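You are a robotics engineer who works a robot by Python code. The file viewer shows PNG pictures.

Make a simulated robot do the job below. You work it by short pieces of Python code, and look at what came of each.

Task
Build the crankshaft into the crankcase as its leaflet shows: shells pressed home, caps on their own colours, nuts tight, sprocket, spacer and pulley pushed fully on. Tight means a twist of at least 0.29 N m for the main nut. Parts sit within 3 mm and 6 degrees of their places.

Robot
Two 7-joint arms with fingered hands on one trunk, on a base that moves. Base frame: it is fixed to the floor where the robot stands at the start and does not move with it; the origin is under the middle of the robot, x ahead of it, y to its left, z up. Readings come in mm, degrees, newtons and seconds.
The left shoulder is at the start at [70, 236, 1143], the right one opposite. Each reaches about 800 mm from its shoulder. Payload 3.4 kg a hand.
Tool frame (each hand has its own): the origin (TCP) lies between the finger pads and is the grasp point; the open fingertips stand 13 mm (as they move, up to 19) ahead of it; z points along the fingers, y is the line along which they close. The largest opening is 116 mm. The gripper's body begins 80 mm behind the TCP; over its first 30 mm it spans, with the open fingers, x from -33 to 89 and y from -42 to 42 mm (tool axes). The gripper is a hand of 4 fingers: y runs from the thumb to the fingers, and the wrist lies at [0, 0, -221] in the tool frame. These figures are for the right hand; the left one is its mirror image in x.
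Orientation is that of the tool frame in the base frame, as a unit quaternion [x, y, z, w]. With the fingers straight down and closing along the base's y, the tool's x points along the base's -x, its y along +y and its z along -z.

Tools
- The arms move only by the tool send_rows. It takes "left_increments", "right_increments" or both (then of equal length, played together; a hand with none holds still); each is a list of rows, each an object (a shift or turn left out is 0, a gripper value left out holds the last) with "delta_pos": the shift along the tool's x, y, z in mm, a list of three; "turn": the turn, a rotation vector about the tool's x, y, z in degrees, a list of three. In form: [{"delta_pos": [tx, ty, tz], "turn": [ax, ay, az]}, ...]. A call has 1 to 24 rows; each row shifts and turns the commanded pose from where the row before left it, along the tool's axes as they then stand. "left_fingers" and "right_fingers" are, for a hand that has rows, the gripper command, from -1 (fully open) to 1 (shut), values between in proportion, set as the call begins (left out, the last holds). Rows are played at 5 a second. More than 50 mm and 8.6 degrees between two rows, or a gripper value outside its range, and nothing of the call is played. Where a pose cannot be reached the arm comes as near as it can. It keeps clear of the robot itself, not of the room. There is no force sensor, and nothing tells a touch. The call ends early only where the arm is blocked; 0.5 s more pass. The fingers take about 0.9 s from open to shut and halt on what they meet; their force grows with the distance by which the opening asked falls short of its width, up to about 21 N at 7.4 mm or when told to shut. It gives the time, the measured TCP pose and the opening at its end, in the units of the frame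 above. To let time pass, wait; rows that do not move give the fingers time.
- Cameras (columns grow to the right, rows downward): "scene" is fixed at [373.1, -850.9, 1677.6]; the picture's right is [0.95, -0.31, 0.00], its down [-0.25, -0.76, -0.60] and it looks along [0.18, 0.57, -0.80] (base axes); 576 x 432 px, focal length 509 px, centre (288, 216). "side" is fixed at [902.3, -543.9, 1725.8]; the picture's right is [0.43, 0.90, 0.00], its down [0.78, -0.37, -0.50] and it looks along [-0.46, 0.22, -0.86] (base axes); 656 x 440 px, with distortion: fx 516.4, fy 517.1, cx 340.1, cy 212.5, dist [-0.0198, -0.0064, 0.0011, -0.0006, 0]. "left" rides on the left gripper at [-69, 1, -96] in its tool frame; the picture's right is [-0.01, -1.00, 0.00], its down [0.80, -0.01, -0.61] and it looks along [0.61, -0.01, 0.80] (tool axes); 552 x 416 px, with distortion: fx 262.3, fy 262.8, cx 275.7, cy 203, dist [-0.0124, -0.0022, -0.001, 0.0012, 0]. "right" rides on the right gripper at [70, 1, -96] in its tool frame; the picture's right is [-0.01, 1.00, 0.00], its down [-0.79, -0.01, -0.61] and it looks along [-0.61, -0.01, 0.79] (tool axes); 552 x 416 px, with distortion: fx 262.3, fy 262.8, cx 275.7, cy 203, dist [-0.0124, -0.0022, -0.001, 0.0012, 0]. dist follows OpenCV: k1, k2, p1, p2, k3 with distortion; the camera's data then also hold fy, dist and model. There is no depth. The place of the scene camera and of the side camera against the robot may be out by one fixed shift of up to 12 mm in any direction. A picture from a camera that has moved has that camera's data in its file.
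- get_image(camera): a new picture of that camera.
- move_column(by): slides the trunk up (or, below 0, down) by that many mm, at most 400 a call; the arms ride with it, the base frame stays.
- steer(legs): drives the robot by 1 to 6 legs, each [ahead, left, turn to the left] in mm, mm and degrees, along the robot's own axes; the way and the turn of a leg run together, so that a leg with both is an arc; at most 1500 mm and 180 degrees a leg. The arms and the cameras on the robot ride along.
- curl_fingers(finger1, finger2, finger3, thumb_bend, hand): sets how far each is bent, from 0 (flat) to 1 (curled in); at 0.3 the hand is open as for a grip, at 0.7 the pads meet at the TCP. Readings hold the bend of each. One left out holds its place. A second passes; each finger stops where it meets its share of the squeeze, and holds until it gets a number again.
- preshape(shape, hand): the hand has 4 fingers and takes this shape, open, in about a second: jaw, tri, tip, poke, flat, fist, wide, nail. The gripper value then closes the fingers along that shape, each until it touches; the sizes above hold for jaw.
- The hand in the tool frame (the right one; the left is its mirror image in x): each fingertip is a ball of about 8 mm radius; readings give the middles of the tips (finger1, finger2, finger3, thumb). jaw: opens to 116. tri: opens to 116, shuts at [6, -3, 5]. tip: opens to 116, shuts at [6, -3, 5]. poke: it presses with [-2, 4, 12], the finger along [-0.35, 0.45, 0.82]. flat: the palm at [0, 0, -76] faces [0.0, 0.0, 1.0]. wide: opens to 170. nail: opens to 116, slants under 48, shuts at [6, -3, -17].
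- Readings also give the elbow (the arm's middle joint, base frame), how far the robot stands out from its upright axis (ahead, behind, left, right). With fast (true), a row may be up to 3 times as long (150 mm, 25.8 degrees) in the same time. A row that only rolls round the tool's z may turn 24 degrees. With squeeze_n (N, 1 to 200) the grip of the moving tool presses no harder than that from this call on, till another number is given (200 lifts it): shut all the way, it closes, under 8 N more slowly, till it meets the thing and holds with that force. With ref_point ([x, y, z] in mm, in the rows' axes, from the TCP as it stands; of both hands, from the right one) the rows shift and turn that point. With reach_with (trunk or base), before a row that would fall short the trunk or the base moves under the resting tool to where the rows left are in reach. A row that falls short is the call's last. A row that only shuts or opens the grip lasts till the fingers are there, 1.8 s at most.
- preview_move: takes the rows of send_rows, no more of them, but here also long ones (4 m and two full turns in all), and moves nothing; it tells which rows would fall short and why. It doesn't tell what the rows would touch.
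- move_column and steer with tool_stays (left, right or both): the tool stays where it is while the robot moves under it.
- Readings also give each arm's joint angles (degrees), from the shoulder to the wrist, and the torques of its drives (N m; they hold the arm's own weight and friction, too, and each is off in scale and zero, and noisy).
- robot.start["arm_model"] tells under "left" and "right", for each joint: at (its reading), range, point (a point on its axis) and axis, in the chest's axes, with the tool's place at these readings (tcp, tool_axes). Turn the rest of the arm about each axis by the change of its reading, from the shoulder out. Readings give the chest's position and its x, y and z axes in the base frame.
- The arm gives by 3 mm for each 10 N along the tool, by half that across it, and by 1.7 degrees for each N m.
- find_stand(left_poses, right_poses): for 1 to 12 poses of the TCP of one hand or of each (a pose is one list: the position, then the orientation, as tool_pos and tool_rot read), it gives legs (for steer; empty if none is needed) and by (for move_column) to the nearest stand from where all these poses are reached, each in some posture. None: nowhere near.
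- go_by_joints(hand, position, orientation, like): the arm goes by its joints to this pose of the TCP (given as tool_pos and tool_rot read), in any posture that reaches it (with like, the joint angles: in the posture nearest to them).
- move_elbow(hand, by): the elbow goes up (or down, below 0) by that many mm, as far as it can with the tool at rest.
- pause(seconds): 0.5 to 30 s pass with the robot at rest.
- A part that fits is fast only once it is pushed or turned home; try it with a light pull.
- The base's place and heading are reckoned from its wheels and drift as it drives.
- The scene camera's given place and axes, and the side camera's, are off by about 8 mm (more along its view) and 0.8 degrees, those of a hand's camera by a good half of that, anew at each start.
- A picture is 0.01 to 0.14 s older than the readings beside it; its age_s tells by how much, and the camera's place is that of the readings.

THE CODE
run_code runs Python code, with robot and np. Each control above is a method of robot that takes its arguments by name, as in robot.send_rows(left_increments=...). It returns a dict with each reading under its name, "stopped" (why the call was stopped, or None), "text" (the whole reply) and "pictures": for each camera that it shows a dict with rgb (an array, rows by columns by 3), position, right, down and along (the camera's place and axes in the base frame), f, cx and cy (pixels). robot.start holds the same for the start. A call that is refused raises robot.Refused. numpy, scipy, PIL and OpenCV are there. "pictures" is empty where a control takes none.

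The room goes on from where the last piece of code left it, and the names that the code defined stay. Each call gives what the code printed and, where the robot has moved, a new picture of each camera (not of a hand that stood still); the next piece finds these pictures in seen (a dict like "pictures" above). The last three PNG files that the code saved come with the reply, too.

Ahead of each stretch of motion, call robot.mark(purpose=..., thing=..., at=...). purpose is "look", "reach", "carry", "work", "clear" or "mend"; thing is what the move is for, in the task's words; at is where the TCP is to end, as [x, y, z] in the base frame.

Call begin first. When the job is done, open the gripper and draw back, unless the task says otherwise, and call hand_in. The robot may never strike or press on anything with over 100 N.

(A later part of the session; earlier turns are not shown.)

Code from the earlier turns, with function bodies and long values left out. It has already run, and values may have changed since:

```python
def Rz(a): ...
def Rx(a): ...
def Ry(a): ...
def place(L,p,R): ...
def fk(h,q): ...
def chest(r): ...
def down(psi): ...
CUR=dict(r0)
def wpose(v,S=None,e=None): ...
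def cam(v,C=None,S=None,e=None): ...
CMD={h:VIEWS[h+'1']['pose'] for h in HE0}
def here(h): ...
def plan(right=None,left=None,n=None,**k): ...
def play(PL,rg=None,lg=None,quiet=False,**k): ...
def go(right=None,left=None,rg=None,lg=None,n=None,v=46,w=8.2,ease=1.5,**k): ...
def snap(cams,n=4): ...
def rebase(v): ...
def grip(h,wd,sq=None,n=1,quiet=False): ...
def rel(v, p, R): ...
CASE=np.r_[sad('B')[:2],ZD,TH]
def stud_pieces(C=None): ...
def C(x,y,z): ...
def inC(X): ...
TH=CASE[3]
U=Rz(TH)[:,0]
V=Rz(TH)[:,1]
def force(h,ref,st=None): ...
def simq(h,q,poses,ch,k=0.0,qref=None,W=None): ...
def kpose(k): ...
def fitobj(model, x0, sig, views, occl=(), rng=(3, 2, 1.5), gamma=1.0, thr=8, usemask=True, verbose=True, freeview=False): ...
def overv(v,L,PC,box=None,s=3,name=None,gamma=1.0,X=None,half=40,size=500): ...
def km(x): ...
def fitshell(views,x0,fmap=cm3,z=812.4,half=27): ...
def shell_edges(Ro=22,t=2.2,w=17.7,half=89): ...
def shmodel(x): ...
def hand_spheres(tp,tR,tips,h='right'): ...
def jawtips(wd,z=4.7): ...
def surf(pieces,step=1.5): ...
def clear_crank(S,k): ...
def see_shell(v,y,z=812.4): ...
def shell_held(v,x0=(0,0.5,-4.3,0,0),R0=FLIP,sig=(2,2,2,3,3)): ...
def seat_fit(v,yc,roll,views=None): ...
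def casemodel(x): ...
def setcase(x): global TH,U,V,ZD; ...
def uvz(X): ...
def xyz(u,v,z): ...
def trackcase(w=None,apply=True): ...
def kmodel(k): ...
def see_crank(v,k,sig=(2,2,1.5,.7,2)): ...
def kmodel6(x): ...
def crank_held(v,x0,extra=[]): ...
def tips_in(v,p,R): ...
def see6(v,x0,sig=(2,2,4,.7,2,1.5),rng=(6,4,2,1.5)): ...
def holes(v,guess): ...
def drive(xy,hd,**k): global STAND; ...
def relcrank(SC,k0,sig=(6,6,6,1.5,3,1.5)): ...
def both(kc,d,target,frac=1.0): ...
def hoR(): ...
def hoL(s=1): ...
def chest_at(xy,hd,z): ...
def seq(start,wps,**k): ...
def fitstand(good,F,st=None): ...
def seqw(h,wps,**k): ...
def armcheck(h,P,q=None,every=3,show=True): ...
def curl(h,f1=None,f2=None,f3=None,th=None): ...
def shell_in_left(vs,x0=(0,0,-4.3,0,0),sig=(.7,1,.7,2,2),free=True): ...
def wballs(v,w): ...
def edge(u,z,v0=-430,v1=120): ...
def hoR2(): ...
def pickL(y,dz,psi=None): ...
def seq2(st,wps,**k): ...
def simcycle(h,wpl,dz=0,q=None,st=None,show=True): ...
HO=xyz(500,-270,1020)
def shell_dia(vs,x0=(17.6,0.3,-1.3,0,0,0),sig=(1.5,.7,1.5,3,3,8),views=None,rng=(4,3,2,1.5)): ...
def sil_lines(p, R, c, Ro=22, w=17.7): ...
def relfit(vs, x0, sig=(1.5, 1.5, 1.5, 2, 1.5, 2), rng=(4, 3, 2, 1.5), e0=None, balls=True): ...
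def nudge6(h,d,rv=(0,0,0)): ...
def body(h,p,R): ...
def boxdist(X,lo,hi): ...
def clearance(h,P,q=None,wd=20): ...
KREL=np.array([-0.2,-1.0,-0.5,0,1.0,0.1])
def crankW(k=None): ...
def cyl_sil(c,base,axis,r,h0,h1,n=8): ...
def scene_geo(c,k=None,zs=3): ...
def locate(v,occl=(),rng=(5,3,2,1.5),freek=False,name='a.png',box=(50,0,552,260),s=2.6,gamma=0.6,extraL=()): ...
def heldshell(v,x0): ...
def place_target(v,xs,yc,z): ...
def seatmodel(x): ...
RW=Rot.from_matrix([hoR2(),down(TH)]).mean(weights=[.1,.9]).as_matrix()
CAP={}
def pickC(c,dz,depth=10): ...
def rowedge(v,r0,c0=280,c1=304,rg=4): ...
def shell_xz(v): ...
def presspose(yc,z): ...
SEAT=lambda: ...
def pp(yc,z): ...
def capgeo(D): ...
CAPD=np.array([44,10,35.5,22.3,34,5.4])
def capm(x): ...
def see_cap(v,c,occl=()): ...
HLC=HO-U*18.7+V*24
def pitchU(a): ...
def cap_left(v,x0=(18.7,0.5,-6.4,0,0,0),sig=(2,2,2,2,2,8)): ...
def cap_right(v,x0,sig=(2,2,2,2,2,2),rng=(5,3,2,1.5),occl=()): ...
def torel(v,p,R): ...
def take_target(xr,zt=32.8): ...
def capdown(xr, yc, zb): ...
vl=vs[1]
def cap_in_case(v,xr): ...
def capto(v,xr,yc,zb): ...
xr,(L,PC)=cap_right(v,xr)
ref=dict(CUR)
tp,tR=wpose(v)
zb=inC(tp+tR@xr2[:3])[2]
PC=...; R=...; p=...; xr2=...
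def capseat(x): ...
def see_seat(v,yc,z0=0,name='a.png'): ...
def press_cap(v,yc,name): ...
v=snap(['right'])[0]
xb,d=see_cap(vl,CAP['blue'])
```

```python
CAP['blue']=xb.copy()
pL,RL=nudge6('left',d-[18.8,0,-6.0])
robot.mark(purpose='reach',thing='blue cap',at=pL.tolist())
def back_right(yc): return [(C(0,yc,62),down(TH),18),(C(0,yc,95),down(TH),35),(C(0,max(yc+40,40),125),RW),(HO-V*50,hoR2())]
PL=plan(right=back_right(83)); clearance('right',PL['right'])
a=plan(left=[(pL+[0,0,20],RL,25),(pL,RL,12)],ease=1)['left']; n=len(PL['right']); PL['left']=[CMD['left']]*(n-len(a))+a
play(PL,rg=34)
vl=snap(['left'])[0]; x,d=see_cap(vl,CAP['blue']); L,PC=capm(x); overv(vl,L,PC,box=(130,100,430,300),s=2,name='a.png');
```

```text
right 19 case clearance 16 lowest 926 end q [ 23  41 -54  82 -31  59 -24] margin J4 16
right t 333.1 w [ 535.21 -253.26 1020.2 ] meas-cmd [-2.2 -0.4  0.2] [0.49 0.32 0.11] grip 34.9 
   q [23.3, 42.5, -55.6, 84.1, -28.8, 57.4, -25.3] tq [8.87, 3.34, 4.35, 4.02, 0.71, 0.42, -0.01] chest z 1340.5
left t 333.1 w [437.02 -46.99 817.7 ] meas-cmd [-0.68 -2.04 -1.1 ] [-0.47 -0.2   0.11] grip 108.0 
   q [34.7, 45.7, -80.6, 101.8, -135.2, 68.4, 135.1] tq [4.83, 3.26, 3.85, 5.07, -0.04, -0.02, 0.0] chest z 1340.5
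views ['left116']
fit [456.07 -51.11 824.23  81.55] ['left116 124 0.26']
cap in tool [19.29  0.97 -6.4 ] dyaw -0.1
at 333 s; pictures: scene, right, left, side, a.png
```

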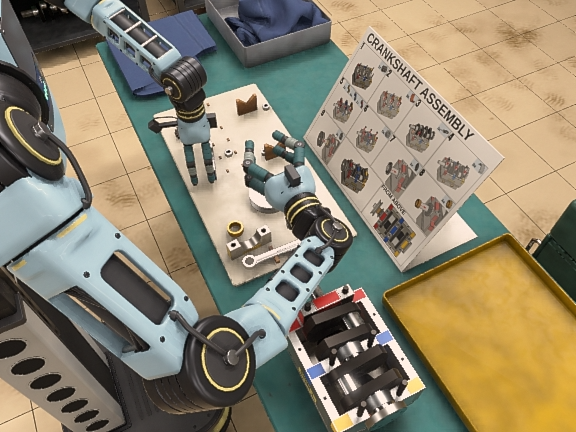

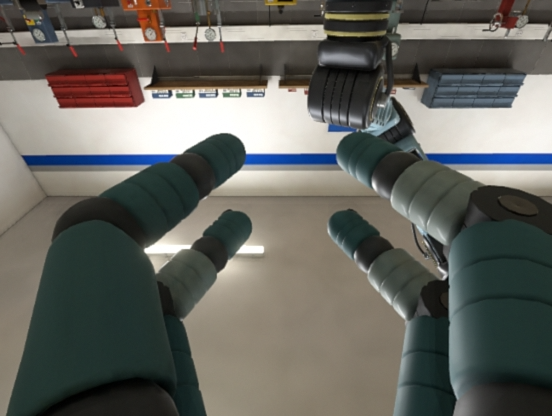

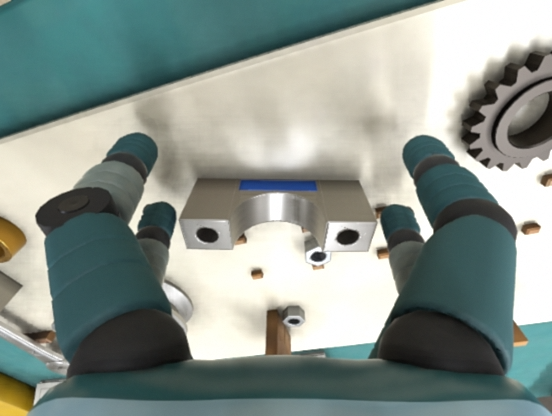

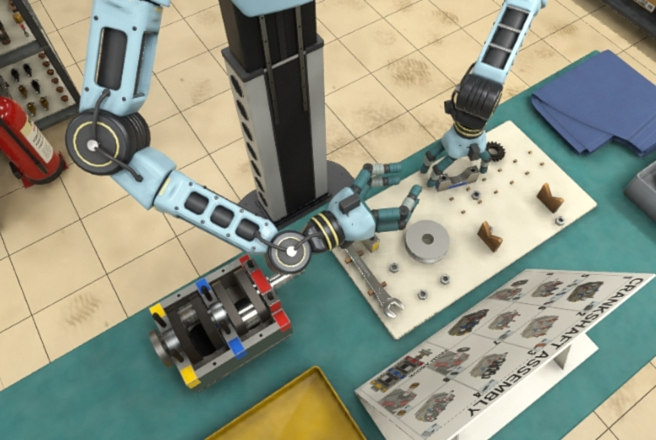

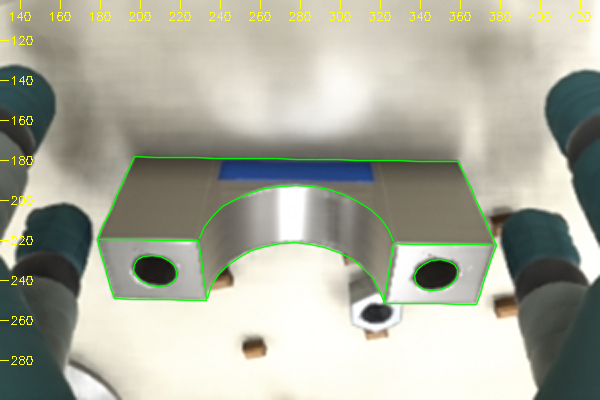

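```python
grip('left',82,sq=16,n=3)
assert 48.5<abs(CUR['left_fingertips'][1][1])<54
robot.mark(purpose='carry',thing='blue cap',at=HLC.tolist())
p,R=here('left')
WL=[(p+[0,0,12],R,12),(p+[0,0,60],down(TH+168),30),(p+[0,0,100]-V*25+U*10,pitchU(-14)@down(TH+179)),(HLC,hoL(1))]
PL=plan(left=WL); print([round(float((R_.T@[0,0,-1])[0]),2) for _,R_ in PL['left']])
play(PL)
vs=snap(['left','right'])
x,cp,cR=cap_left(vs[0]); x0=torel(vs[1],cp,cR); print('by readings',x0)
xr,(L,PC)=cap_right(vs[1],x0+[0,-1,1.3,0,0,0]); overv(vs[1],L,PC,box=(200,20,380,260),s=2.5,gamma=.7,name='a.png');
```

```text
left t 335.0 w [437.42 -47.6  816.9 ] meas-cmd [-0.28 -2.64 -1.9 ] [-0.46 -0.08  0.11] grip 83.2 
   q [34.6, 45.6, -80.6, 101.6, -135.2, 68.3, 135.0] tq [5.35, 3.34, 4.2, 5.18, -0.11, 0.03, 0.0] chest z 1340.5
   tips [[-19.0, 49.1, 4.4], [19.2, 51.9, 4.4], [19.1, -51.9, 4.1], [-19.4, -49.6, 5.3]]
[0.0, 0.0, -0.0, -0.01, -0.01, -0.01, -0.01, -0.01, -0.01, -0.01, -0.0, -0.0, -0.0, -0.0, -0.0, 0.0]
left t 338.9 w [ 507.59 -183.7  1019.  ] meas-cmd [-1.21 -1.6  -1.  ] [ 0.01 -0.16  0.38] grip 83.3 
   q [13.4, 38.4, -43.2, 87.9, -41.8, 59.2, 71.3] tq [5.02, 2.25, 4.21, 8.3, 1.51, 0.26, 0.0] chest z 1340.5
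views ['left117', 'right117']
fit [19.33  0.21 -5.85  0.01  0.32 -2.35] ['left117 105 0.18']
by readings [ 0.11 -0.66 77.94  1.97  0.09 -0.35]
fit [ 1.96 -2.26 78.93  2.6   0.75 -0.28] ['right117 108 0.25']
at 339 s; pictures: scene, left, side, a.png
```

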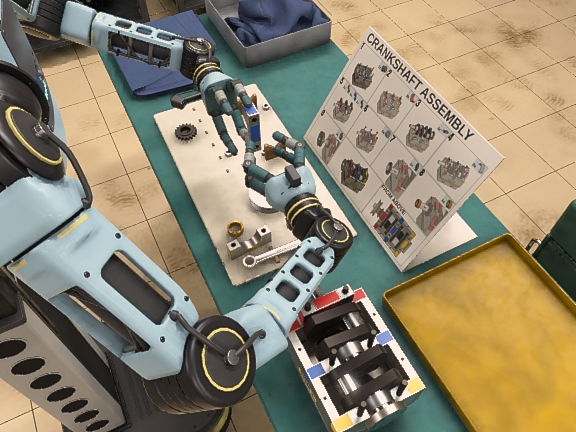

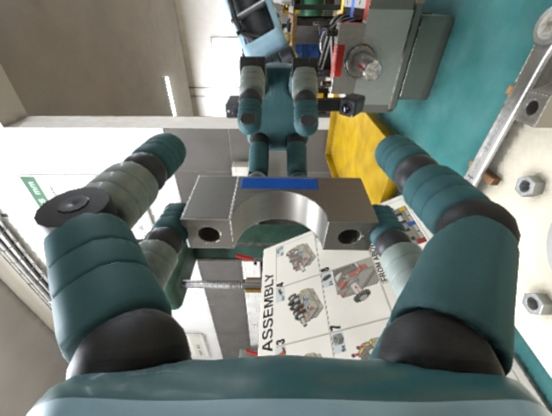

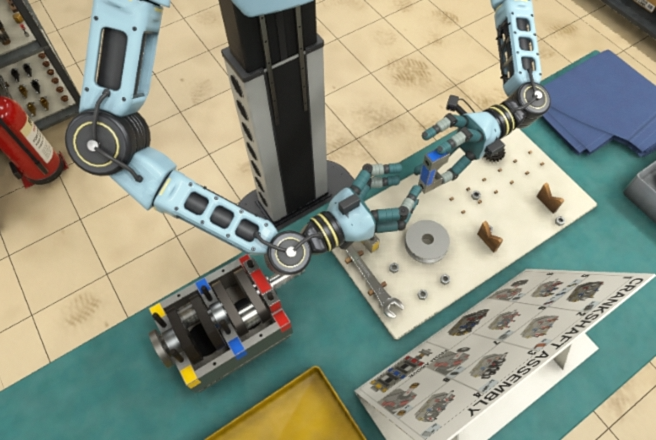

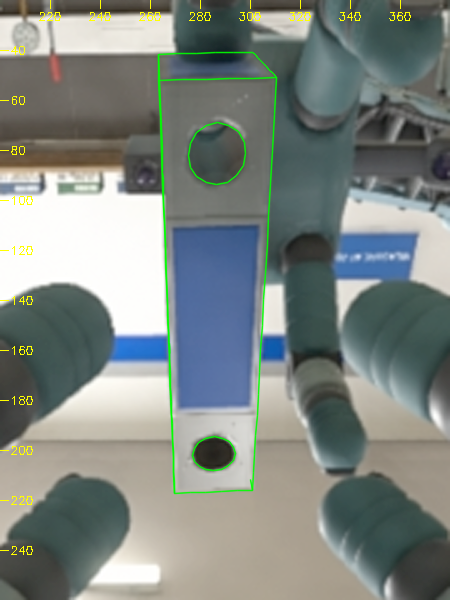

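```python
def take_cap(xr,name):
    p,R=take_target(xr+[-0.7,0,0,-0.4,-0.3,0])
    robot.mark(purpose='reach',thing=name,at=p.tolist())
    go(right=[(p-V*20,R,20),(p,R,12)],ease=1)
    v=snap(['right'])[0]; xr,(L,PC)=cap_right(v,[0,0,32.8,0,0,0])
    if abs(xr[0])>2.5 or abs(xr[1])>1.6 or abs(xr[2]-32.6)>1.6:
        go(right=[take_target(xr)+(8,)],ease=0.01,quiet=True); v=snap(['right'])[0]; xr,(L,PC)=cap_right(v,[0,0,32.8,0,0,0])
    assert abs(xr[0])<3 and abs(xr[1])<2.5 and abs(xr[2]-32.6)<2.2
    grip('right',8,sq=16,n=3)
    v=snap(['right'])[0]; xr,(L,PC)=cap_right(v,xr)
    assert abs(xr[2]-32.5)<3 and CUR['right_grip_width']>12
    robot.mark(purpose='clear',thing=name,at=(here('left')[0]+V*35).tolist())
    grip('left',116,n=4)
    vs=snap(['right','left']); xr,(L,PC)=cap_right(vs[0],xr); overv(vs[0],L,PC,box=(190,20,390,300),s=2.5,gamma=.7,name='a.png')
    return xr,vs
xr,vs=take_cap(xr,'blue cap')
```

```text
right t 340.4 w [ 530.79 -207.1  1017.  ] meas-cmd [-1.33 -0.08 -1.99] [0.31 0.21 0.08] grip 34.9 
   q [23.6, 37.9, -57.6, 86.0, -31.5, 49.2, -24.3] tq [8.27, 2.22, 4.07, 4.59, 0.61, 0.28, 0.03] chest z 1340.5
views ['right118']
fit [ 0.09 -0.84 32.2   2.6   0.05  0.27] ['right118 91 0.32']
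right t 342.1 w [ 531.39 -207.21 1017.6 ] meas-cmd [-0.73 -0.18 -1.39] [ 0.25  0.15 -0.09] grip 20.6 
   q [23.6, 37.9, -57.6, 86.0, -31.5, 49.2, -24.3] tq [8.85, 3.4, 4.58, 4.19, 0.68, 0.27, 0.0] chest z 1340.5
   tips [[19.7, 15.0, 4.4], [-18.4, 15.2, 3.2], [-18.8, -14.6, 3.6], [18.1, -15.5, 2.5]]
views ['right119']
fit [ 0.79 -1.65 30.39  2.98  0.54  0.08] ['right119 74 0.33']
left t 343.9 w [ 507.7 -183.2 1019.4] meas-cmd [-1.11 -1.1  -0.6 ] [-0.15 -0.17  0.38] grip 116.1 
   q [13.4, 38.4, -43.1, 87.9, -41.8, 59.2, 71.2] tq [4.45, 3.1, 3.48, 6.13, 0.84, 0.16, 0.02] chest z 1340.5
   tips [[-18.6, 66.3, 5.0], [18.9, 65.5, 4.9], [19.3, -65.4, 5.1], [-19.7, -66.3, 4.6]]
views ['right120', 'left120']
fit [ 0.64 -0.94 30.52  1.8   0.34 -0.  ] ['right120 66 0.25']
at 344 s; pictures: scene, right, left, side, a.png
```

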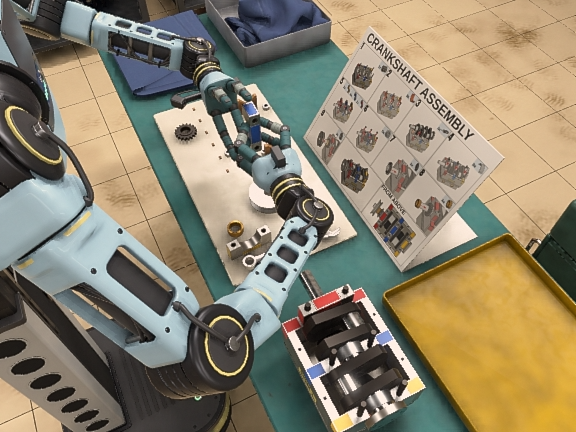

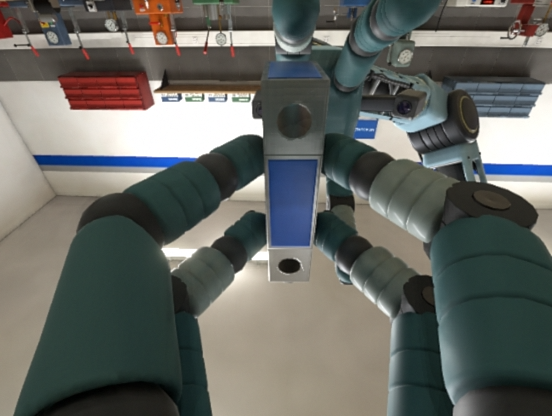

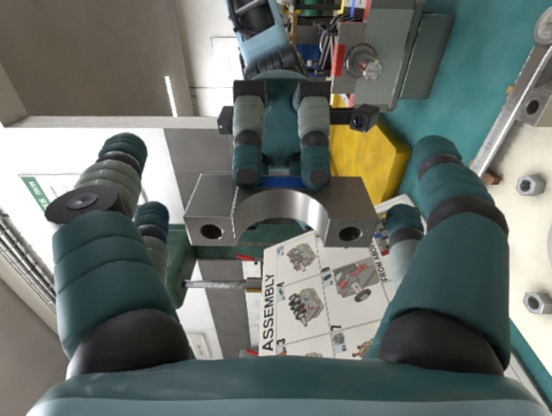

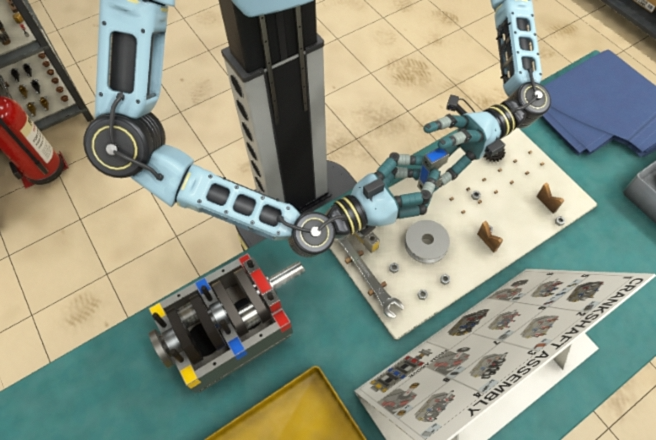

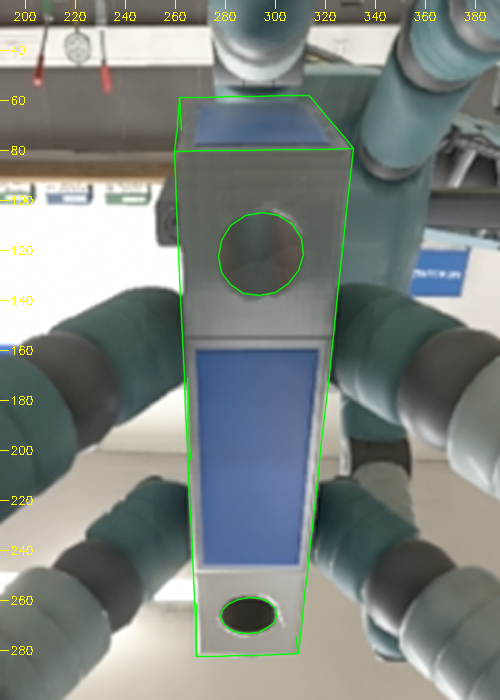

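```python
rebase(vs[0]); rebase(vs[1]); pl,Rl=here('left'); pr,Rr=here('right')
pf,Rf=pickC(CAP['yellow'],45); pc,Rc=capdown(xr,0,64)
WR=[(pr-V*30,Rr,20),(C(0,60,135),RW),(pc+[0,0,22],Rc),(pc,Rc,20)]; WL=[(pl+V*30,Rl,15),(pf+[0,0,55],Rf),(pf,Rf)]
PL=plan(right=WR,left=WL,v=42); clearance('right',PL['right']); Q=armcheck('left',PL['left'],every=6)
print('tcp gap',[int(np.linalg.norm(a[0]-b[0])) for a,b in zip(PL['right'],PL['left'])])
robot.mark(purpose='carry',thing='blue cap',at=capdown(xr,0,16)[0].tolist())
play(PL,lg=107)
vs=snap(['right','left']); v=vs[0]; vl=vs[1]
PLACED=[84.1]
def EXTRA():
    L,P=SEAT()
    for yc in PLACED: a,b=capseat([0,yc,-0.5,0,0,0]); L=L+a; P=P+b
    return L,P
def look_cap(v,xr,name='a.png'):
    xr,(L,PC)=cap_right(v,xr); locate(v,PC,name=None)
    if name:
        tp,tR=wpose(v); R=tR@Rx(xr[3])@Ry(xr[4])@Rz(xr[5]); L0,P0=capgeo(CAPD); L,PC=place(L0,tp+tR@xr[:3],R),place(P0,tp+tR@xr[:3],R); Ls,Ps=scene_geo(cam(v)['position']); overv(v,L+Ls,PC+Ps,box=(80,0,500,300),s=2.4,gamma=.6,name=name)
    cap_in_case(v,xr); return xr
xr=look_cap(v,xr)
```

```text
right 20 case clearance 27 lowest 924 end q [ 55  83 -76 109 -99  71 117] margin J4 17
0 [ 14  38 -43  87 -42  60  71] elbow [ 223  108 1125] wrist [ 477  -22 1018] tcp [ 480 -243 1019]
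6 [ 29  39 -54  88 -63  66  72] elbow [ 273  109 1149] wrist [ 521  -51 1074] tcp [ 468 -250  992]
12 [ 48  27 -74  93 -99  73  82] elbow [ 345   55 1174] wrist [ 512 -198 1141] tcp [ 452 -297  952]
18 [  54    5  -95   83 -125   79   86] elbow [ 372  -46 1175] wrist [ 438 -334 1100] tcp [ 438 -334  879]
19 [  53    5  -95   80 -126   77   85] elbow [ 368  -50 1171] wrist [ 438 -334 1087] tcp [ 438 -334  866]
tcp gap [42, 70, 98, 115, 130, 145, 160, 175, 191, 206, 222, 237, 253, 269, 285, 301, 322, 348, 361, 364]
right t 349.3 w [ 567.97 -602.2   995.7 ] meas-cmd [1.01 1.9  1.84] [ 0.36 -0.11  0.05] grip 20.7 
   q [57.1, 83.6, -77.4, 109.9, -99.0, 70.9, 117.4] tq [8.44, 6.0, 6.75, 1.49, 0.11, 0.04, 0.04] chest z 1342.0
left t 349.3 w [ 477.31 -275.82  868.3 ] meas-cmd [-0.12 -0.69  2.8 ] [-0.27  0.22 -0.18] grip 107.2 
   q [53.0, 5.8, -95.5, 81.9, -125.8, 77.0, 85.1] tq [6.85, -4.32, 4.46, 4.66, -0.1, 0.0, 0.03] chest z 1342.0
views ['right121', 'left121']
fit [-0.28  0.3  32.07  0.06 -0.3  -0.19] ['right121 80 0.24']
right121 n 278 med 0.43 eps [ 1.89  0.81 -0.05 -0.01 -0.14  0.4 ] crank 
tool in case [ 3.92  2.15 96.21] [ 2.18 -0.3   0.55] cmd [ 0.46 -0.02 94.54]
cap in case [ 4.52  3.64 64.18] rot [ 2.06 -0.9   0.74] holes [array([-29.47,   3.21,  63.64]), array([38.52,  4.06, 64.73])]
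at 349 s; pictures: scene, right, left, side, a.png
```

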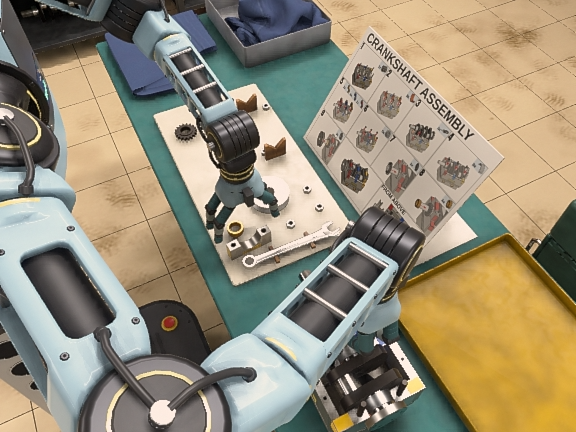

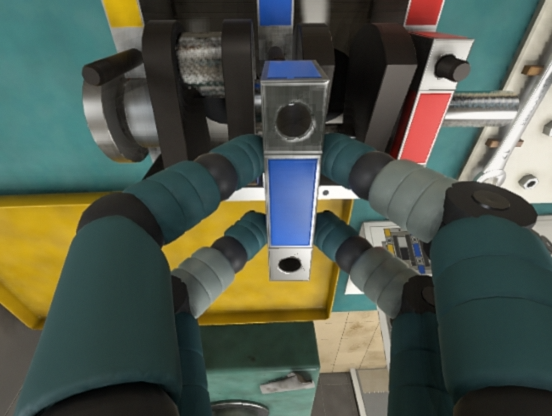

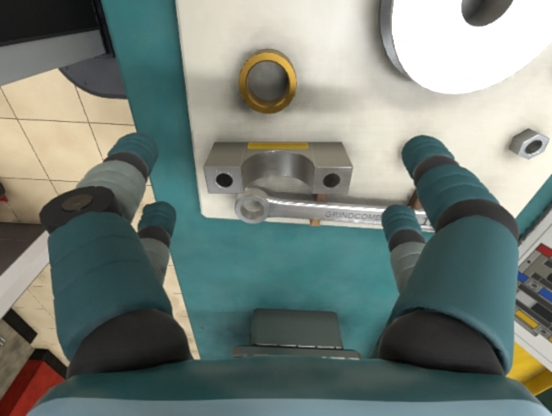

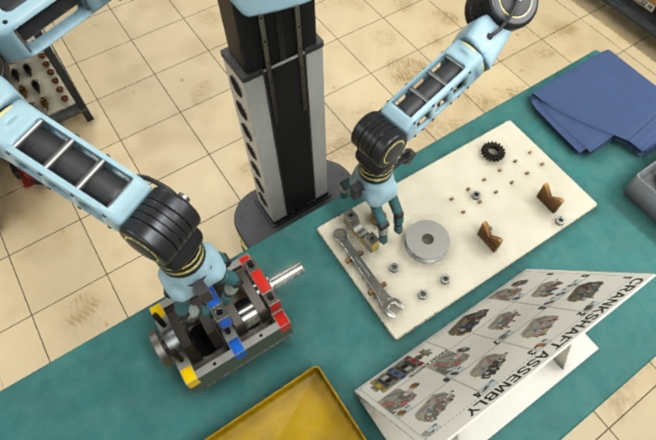

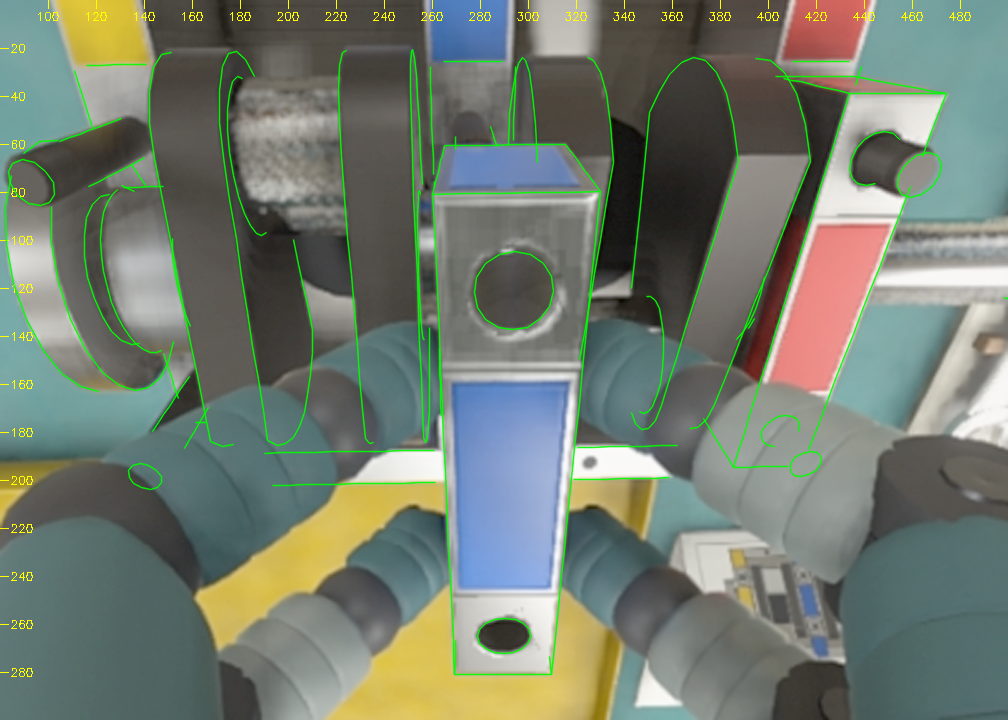

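```python
p,R=capto(v,xr,0,53.5); go(right=[(p,R,8)],ease=1)
v=snap(['right'])[0]; xr=look_cap(v,xr)
```

```text
right t 350.3 w [ 561.62 -605.82  985.6 ] meas-cmd [-1.67  1.25  2.39] [ 0.18  0.17 -0.01] grip 20.7 
   q [56.3, 82.6, -78.2, 109.8, -101.5, 71.7, 119.8] tq [7.68, 5.19, 6.32, 1.64, -0.01, 0.12, 0.04] chest z 1342.0
views ['right122']
fit [-0.32  0.53 32.12 -0.63 -0.34 -0.37] ['right122 80 0.32']
right122 n 255 med 0.36 eps [ 2.44  1.71 -0.27  0.11 -0.16  0.47] crank 
tool in case [-1.2   0.14 86.18] [ 0.04  0.55 -0.27] cmd [-3.57 -2.5  83.89]
cap in case [-1.19  0.73 54.06] rot [0.74 0.2  0.1 ] holes [array([-35.18,   0.67,  54.17]), array([32.81,  0.79, 53.94])]
at 350 s; pictures: scene, right, side, a.png
```

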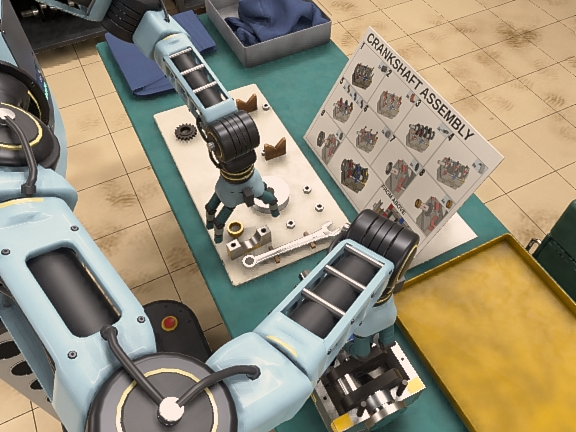

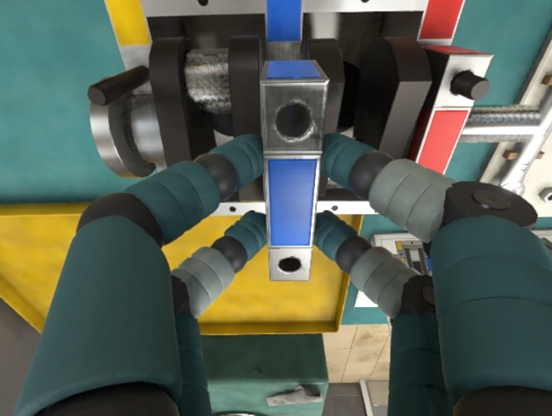

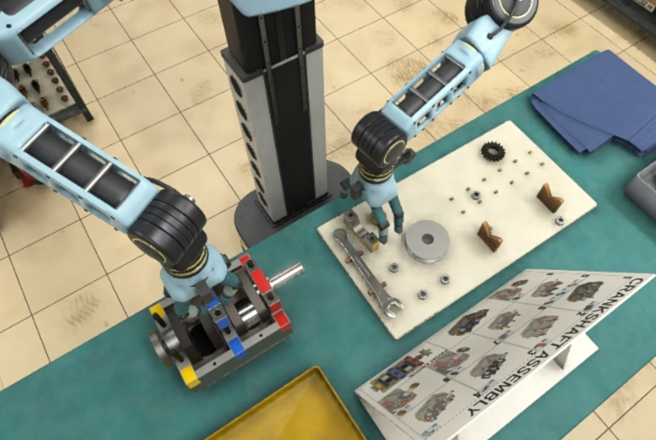

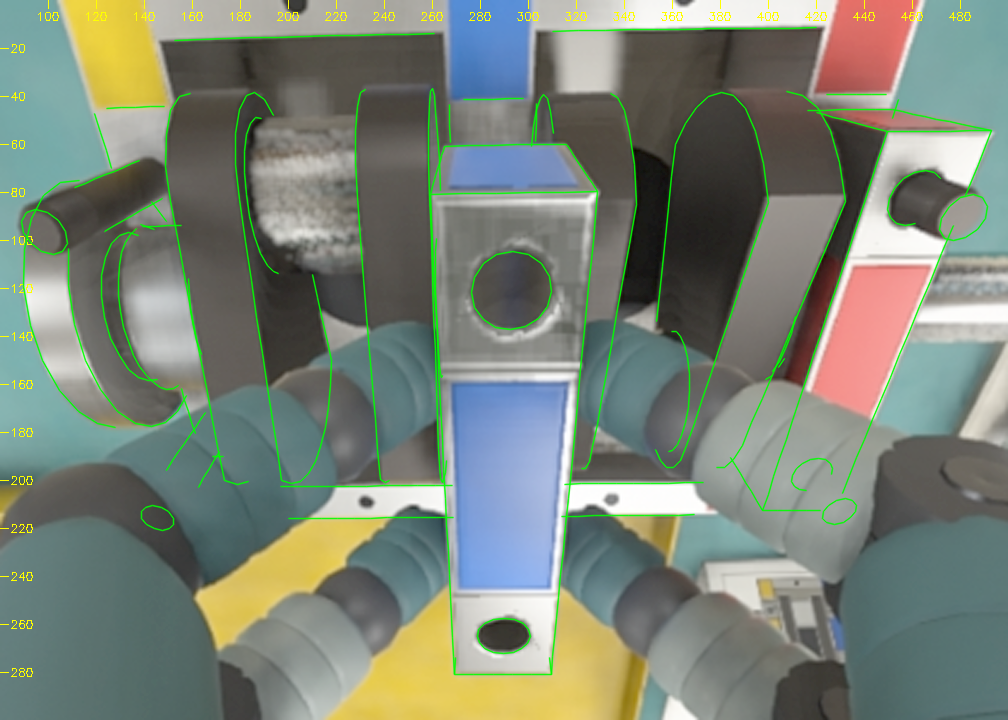

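```python
def insert_cap(v,xr,yc,zt=48.4):
    ref=dict(CUR); tp,tR=wpose(v); e=np.array([0,yc,0])-inC(tp+tR@xr[:3]); p,R=here('right'); p=p+U*e[0]*.9+V*e[1]*.9
    go(right=[(p+[0,0,e[2]+52.6],R,2),(p+[0,0,e[2]+44],R,4)],ease=0.01); F=force('right',ref)
    v=snap(['right'])[0]; xr=look_cap(v,xr,None); tp,tR=wpose(v); zb=inC(tp+tR@xr[:3])[2]
    if zb<47 and F[2]>-6:
        p,R=here('right'); go(right=[(p+[0,0,zt-inC(tp)[2]],R,8)],ease=1); F=force('right',ref)
        v=snap(['right'])[0]; xr=look_cap(v,xr,None); tp,tR=wpose(v); zb=inC(tp+tR@xr[:3])[2]
        if zb<20:
            grip('right',32,n=2); v=snap(['right'])[0]; x=see_seat(v,yc); return v,x
    return v,None
v,x=insert_cap(v,xr,0)
```

```text
right t 351.5 w [ 564.02 -605.95  973.7 ] meas-cmd [-0.42  1.64  0.54] [ 0.18  0.17 -0.01] grip 20.8 
   q [55.4, 81.7, -78.7, 108.6, -102.2, 70.5, 119.7] tq [7.87, 6.43, 6.25, 1.6, -0.04, 0.0, 0.05] chest z 1342.0
   push on the world F [-2.95 -2.08  1.06] M [ 0.5  -0.77 -0.01]
views ['right123']
fit [-0.31  0.46 32.18 -0.46 -0.35 -0.37] ['right123 79 0.38']
right123 n 238 med 0.37 eps [ 2.16  1.27  0.3   0.04 -0.14  0.4 ] crank 
tool in case [-0.79 -0.69 75.82] [-0.08  0.63 -0.3 ] cmd [-2.5  -3.15 73.84]
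cap in case [-0.83 -0.22 43.64] rot [0.47 0.28 0.07] holes [array([-34.83,  -0.27,  43.81]), array([33.17, -0.18, 43.48])]
right t 352.8 w [ 562.71 -606.94  948.8 ] meas-cmd [-1.72  0.64  3.06] [ 0.18  0.06 -0.01] grip 20.8 
   q [52.9, 79.6, -80.1, 105.9, -104.2, 66.9, 119.8] tq [6.79, 5.84, 5.22, 1.39, 0.2, 0.37, 0.04] chest z 1342.2
   push on the world F [-1.9  -1.69 -1.31] M [ 0.4  -0.08 -0.  ]
views ['right124']
fit [-0.55  0.29 32.22 -0.12 -0.56 -0.26] ['right124 81 0.23']
right124 n 180 med 0.48 eps [ 2.63  1.46 -0.72  0.16 -0.08  0.36] crank 
tool in case [-1.2  -1.21 48.87] [ 0.07  0.57 -0.33] cmd [-2.5  -3.15 46.42]
cap in case [-0.97 -0.84 16.65] rot [ 0.27 -0.01 -0.07] holes [array([-34.97,  -0.79,  16.64]), array([33.03, -0.88, 16.65])]
right t 354.2 w [ 562.69 -608.14  948.2 ] meas-cmd [-1.72 -0.56  2.46] [ 0.18  0.17 -0.01] grip 31.7 
   q [52.8, 79.5, -80.1, 105.7, -104.1, 66.9, 119.7] tq [6.92, 5.5, 5.03, 1.01, 0.05, 0.01, 0.01] chest z 1341.7
   tips [[19.2, 24.1, 4.3], [-19.5, 23.6, 4.5], [-19.7, -22.9, 5.1], [19.2, -22.6, 4.2]]
views ['right125']
right125 n 235 med 0.47 eps [ 2.32  2.17 -0.56 -0.02 -0.15  0.36] crank 
tool in case [-1.81 -0.98 48.48] [-0.13  0.58 -0.34] cmd [-2.5  -3.15 46.42]
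fit [-0.22 -0.17  0.27 -0.1  -0.28 -0.22] ['right125 81 0.28']
at 354 s; pictures: scene, right, side, a.png
```

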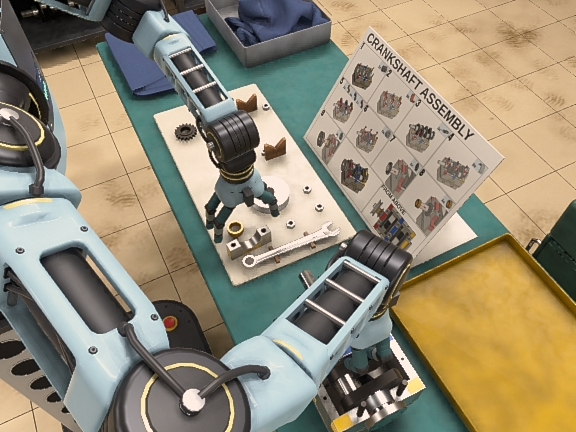

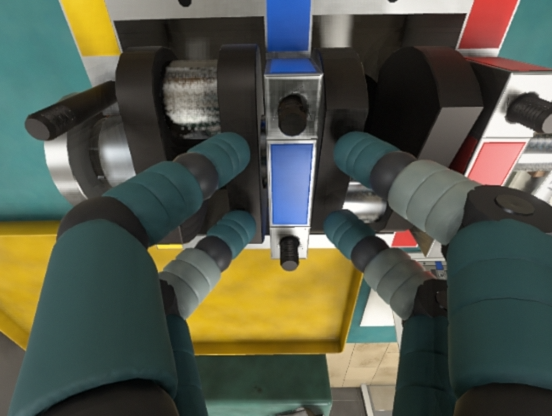

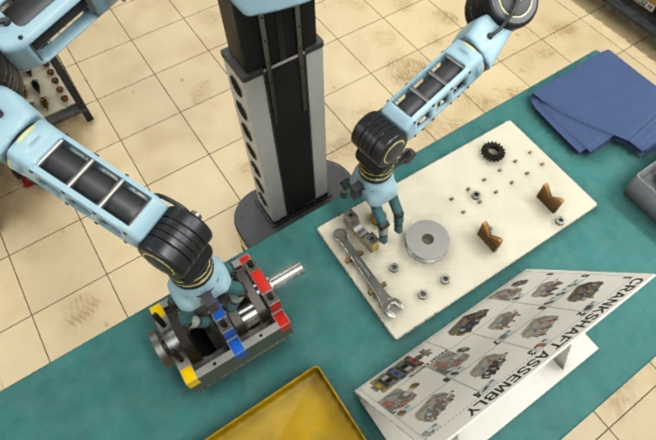

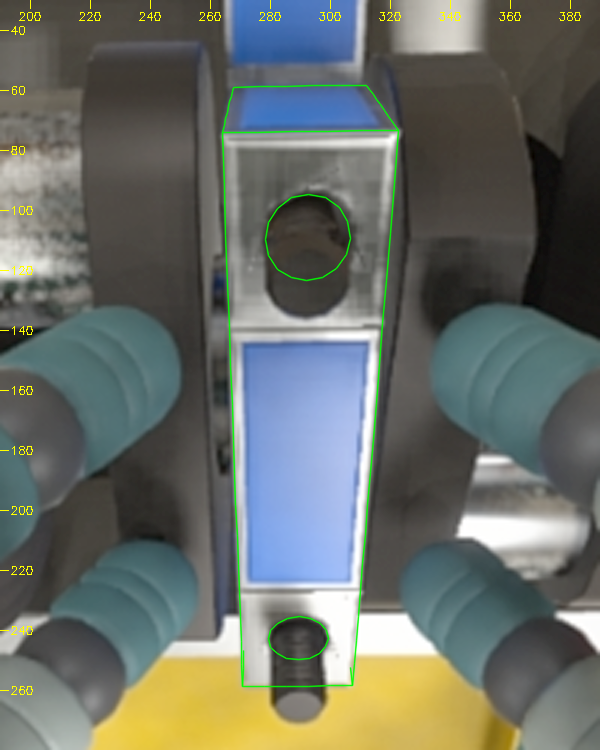

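```python
F=press_cap(v,0,'blue cap'); PLACED.append(0)
xy_,d=see_cap(vl,CAP['yellow']); CAP['yellow']=xy_.copy()
pL,RL=nudge6('left',d-[18.8,0,-6.0])
robot.mark(purpose='reach',thing='yellow cap',at=pL.tolist())
go(right=[(C(0,0,62),down(TH),18),(C(0,5,95),down(TH),35)],left=[(pL+[0,0,20],RL,25),(pL,RL,12)],ease=1,rg=34)
vs=snap(['left','right','side']); vl=vs[0]; x,d=see_cap(vl,CAP['yellow']); L,PC=capm(x); overv(vl,L,PC,box=(130,100,430,300),s=2,name='b.png')
trackcase(vs[2],apply=False); locate(vs[1],freek=True)
```

```text
right t 357.5 w [ 566.43 -604.98  949.6 ] meas-cmd [ 0.33  1.4  10.34] [ 0.13 -0.51  0.01] grip 0.0 
   q [52.6, 79.3, -79.7, 105.5, -104.8, 65.9, 119.6] tq [0.97, 2.1, -0.26, 0.87, 0.52, -0.26, 0.01] chest z 1340.5
   push on the world F [  3.1    3.83 -21.68] M [-0.38  0.69 -0.03]
[[19.7, 5.5, 4.2], [-19.2, 4.2, 4.5], [-19.3, -4.8, 5.1], [18.7, -4.2, 3.3]]
fit [ 480.94 -294.67  824.72   12.12] ['left121 128 0.22']
cap in tool [19.09  0.62 43.43] dyaw 0.7
right t 359.1 w [ 565.93 -597.68  998.1 ] meas-cmd [0.11 1.5  3.78] [ 0.12 -0.11  0.29] grip 32.9 
   q [55.9, 82.7, -75.8, 111.4, -101.5, 73.1, 120.2] tq [7.57, 5.7, 5.72, 1.31, 0.08, 0.09, 0.03] chest z 1342.3
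left t 359.1 w [ 474.81 -276.19  816.1 ] meas-cmd [-2.07 -0.67  0.03] [-0.27  0.22 -0.18] grip 107.2 
   q [48.7, 2.4, -98.0, 71.6, -128.0, 70.2, 82.0] tq [6.07, -4.83, 3.8, 4.2, -0.14, -0.07, -0.04] chest z 1342.3
views ['left126', 'right126', 'side126']
fit [ 480.9  -295.22  824.22   12.06] ['left126 115 0.32']
cap in tool [19.62 -1.74 -7.52] dyaw 0.6
case moved [-1.46 -0.48  0.   -0.16]
right126 n 434 med 0.42 eps [ 1.79  0.98 -0.56  0.08 -0.22  0.24] crank [-0.12 -0.58 -0.67  0.02 -0.32  0.1 ]
tool in case [ 1.86  7.28 97.89] [ 0.2  -0.31  0.49] cmd [ 0.  5. 95.]
at 359 s; pictures: scene, right, left, side, b.png, a.png
```

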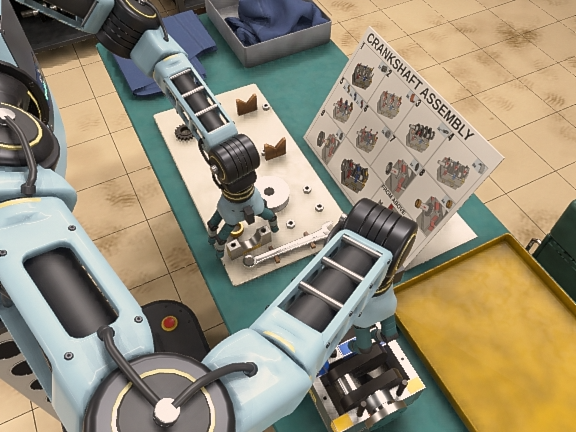

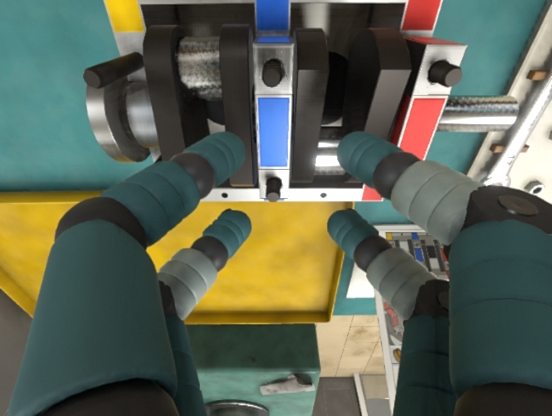

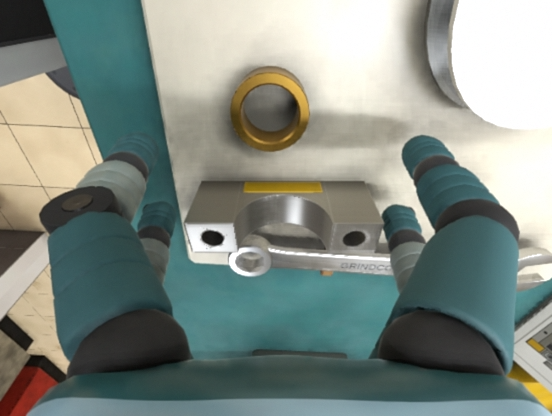

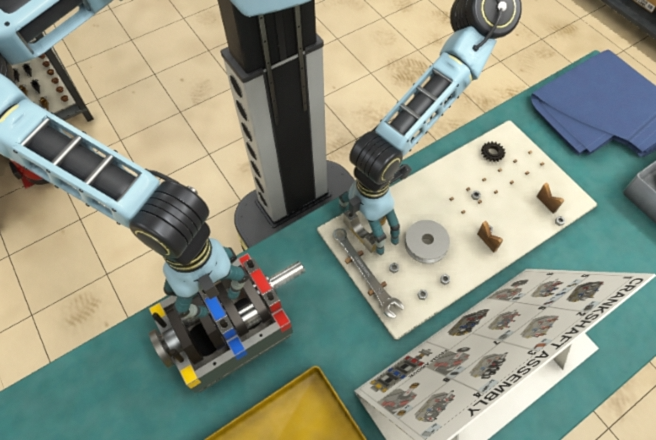

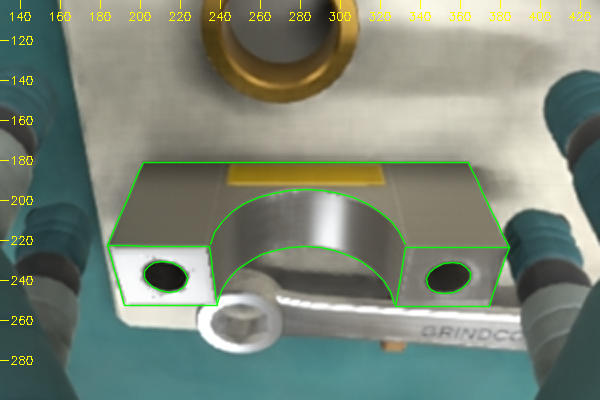

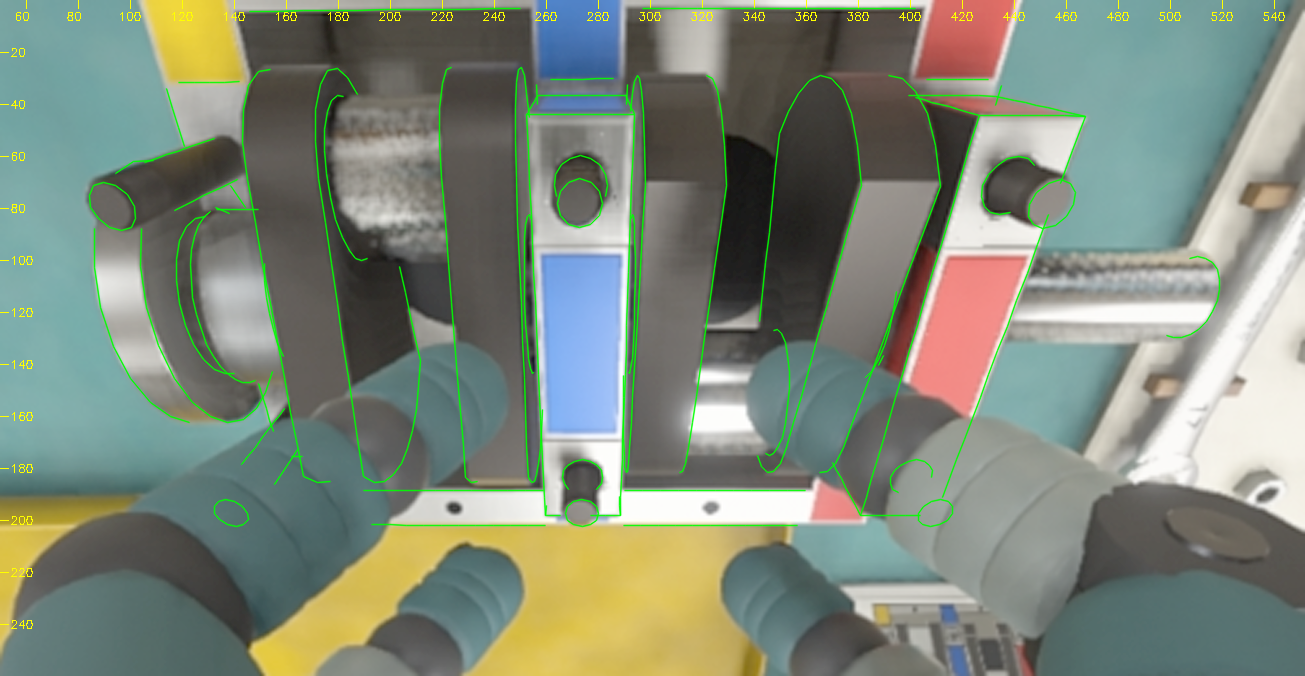

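```python
setcase(CASE+[-1.9,-1.1,0,-0.24]); KREL[:]=[-0.12,-0.8,-0.6,0,-0.2,0.1]
go(left=[nudge6('left',[0.5,-1.6,-1.0])+(8,)],ease=0.01,quiet=True)
grip('left',82,sq=16,n=3)
assert 48.5<abs(CUR['left_fingertips'][1][1])<54
def handgap(PL,wr=34,wl=84):
    ch=chest(CUR); Q={h:simq(h,CUR[h+'_joint angles'],PL[h],ch) for h in PL}; g=[]
    for i in range(len(PL['right'])):
        S={}
        for h,wd in(('right',wr),('left',wl)):
            p,R=PL[h][i]; Jl=fk(h,Q[h][i])[2]; e,w=[ch[0]+ch[1]@Jl[k][0] for k in(3,5)]
            S[h]=np.r_[body(h,p,R),hand_spheres(p,R,jawtips(wd))[::3],[np.r_[e+(w-e)*s,55] for s in np.linspace(0,1,6)]]
        g.append(int((np.linalg.norm(S['right'][:,None,:3]-S['left'][None,:,:3],axis=2)-S['right'][:,None,3]-S['left'][None,:,3]).min()))
    print('hand gap',g)
p,R=here('left')
WL=[(p+[0,0,12],R,12),(p+[0,0,50],R,30),(p+[0,0,105]+V*45+U*15,pitchU(-10)@down(TH+160)),(p*0.3+HLC*0.7+[0,0,10]+V*20,pitchU(-45)@down(TH+180)),(HLC,hoL(1))]
PL=plan(left=WL); a=plan(right=[(C(0,40,125),RW),(HO-V*50,hoR2())])['right']; PL['right']=[CMD['right']]*(len(PL['left'])-len(a))+a
handgap(PL); Q=armcheck('left',PL['left'],every=6); clearance('right',PL['right']);
```

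```text
left t 361.7 w [ 477.21 -276.12  816.2 ] meas-cmd [-1.34 -0.42 -0.87] [-0.11  0.23 -0.18] grip 82.6 
   q [48.8, 2.1, -97.9, 70.9, -127.9, 70.2, 81.6] tq [7.05, -6.37, 4.28, 4.66, -0.15, -0.02, 0.01] chest z 1342.3
   tips [[-19.1, 47.9, 4.8], [18.0, 51.6, 3.6], [18.6, -52.0, 3.8], [-18.8, -48.6, 4.8]]
hand gap [209, 210, 214, 217, 224, 232, 234, 224, 216, 200, 183, 168, 158, 150, 140, 128, 116, 103, 91, 81, 72, 66, 64]
0 [  49    2  -98   70 -128   71   82] elbow [ 356  -66 1160] wrist [ 439 -335 1042] tcp [ 439 -335  821]
6 [  50   13  -87   89 -126   79  111] elbow [ 360  -11 1168] wrist [ 452 -296 1113] tcp [ 446 -314  893]
12 [  41   30  -72  104 -122   72  141] elbow [ 321   67 1161] wrist [ 463 -202 1144] tcp [ 458 -279  936]
18 [ 19  45 -49 101 -73  50 101] elbow [ 235  129 1151] wrist [ 473  -50 1087] tcp [ 474 -250  991]
22 [ 11  34 -37  86 -48  64  75] elbow [ 215   91 1115] wrist [ 481  -25 1020] tcp [ 481 -246 1020]
right 23 case clearance 16 lowest 926 end q [ 28  44 -63  83 -23  56 -29] margin J4 19
at 362 s; pictures: scene, left, side
```

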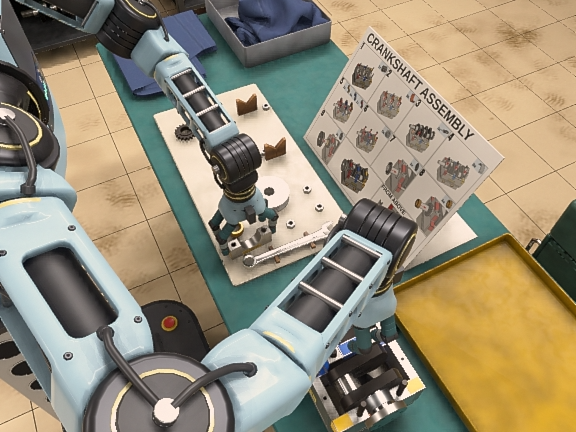

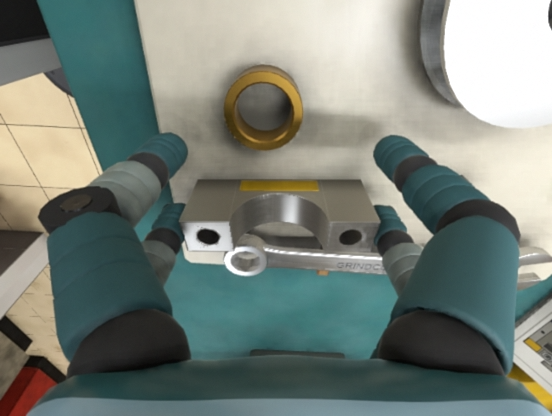

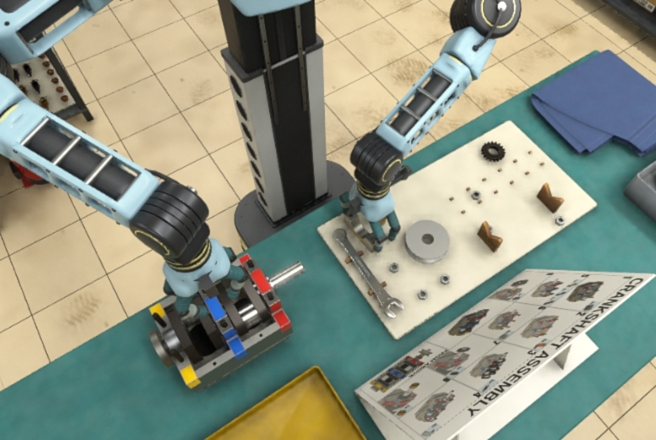

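```python
robot.mark(purpose='carry',thing='yellow cap',at=HLC.tolist())
play(PL)
vs=snap(['left','right'])
x,cp,cR=cap_left(vs[0]); x0=torel(vs[1],cp,cR); print('by readings',x0)
xr,(L,PC)=cap_right(vs[1],x0+[0.8,-1.3,1.3,0,0,0]); overv(vs[1],L,PC,box=(200,20,380,260),s=2.5,gamma=.7,name='a.png');
```

```text
left t 367.9 w [ 508.44 -179.51 1021.8 ] meas-cmd [-0.41  2.6   1.8 ] [ 0.06  0.25 -0.11] grip 82.8 
   q [11.1, 35.9, -37.9, 87.3, -46.7, 62.8, 74.5] tq [5.3, 2.77, 4.01, 8.23, 1.62, 0.27, -0.03] chest z 1339.6
right t 367.9 w [ 538.82 -252.4  1022.  ] meas-cmd [1.61 0.53 2.  ] [ 0.18 -0.16  0.01] grip 33.0 
   q [30.3, 45.3, -65.9, 84.3, -19.9, 54.8, -30.8] tq [9.15, 3.5, 4.53, 3.75, 0.65, 0.44, 0.0] chest z 1339.6
views ['left127', 'right127']
fit [18.48  0.33 -6.68  0.4   0.14 -1.23] ['left127 106 0.22']
by readings [ 0.88  2.66 82.92  1.39  0.    0.85]
fit [ 1.63  0.85 83.08  1.55 -0.16  1.16] ['right127 115 0.31']
at 368 s; pictures: scene, right, left, side, a.png
```

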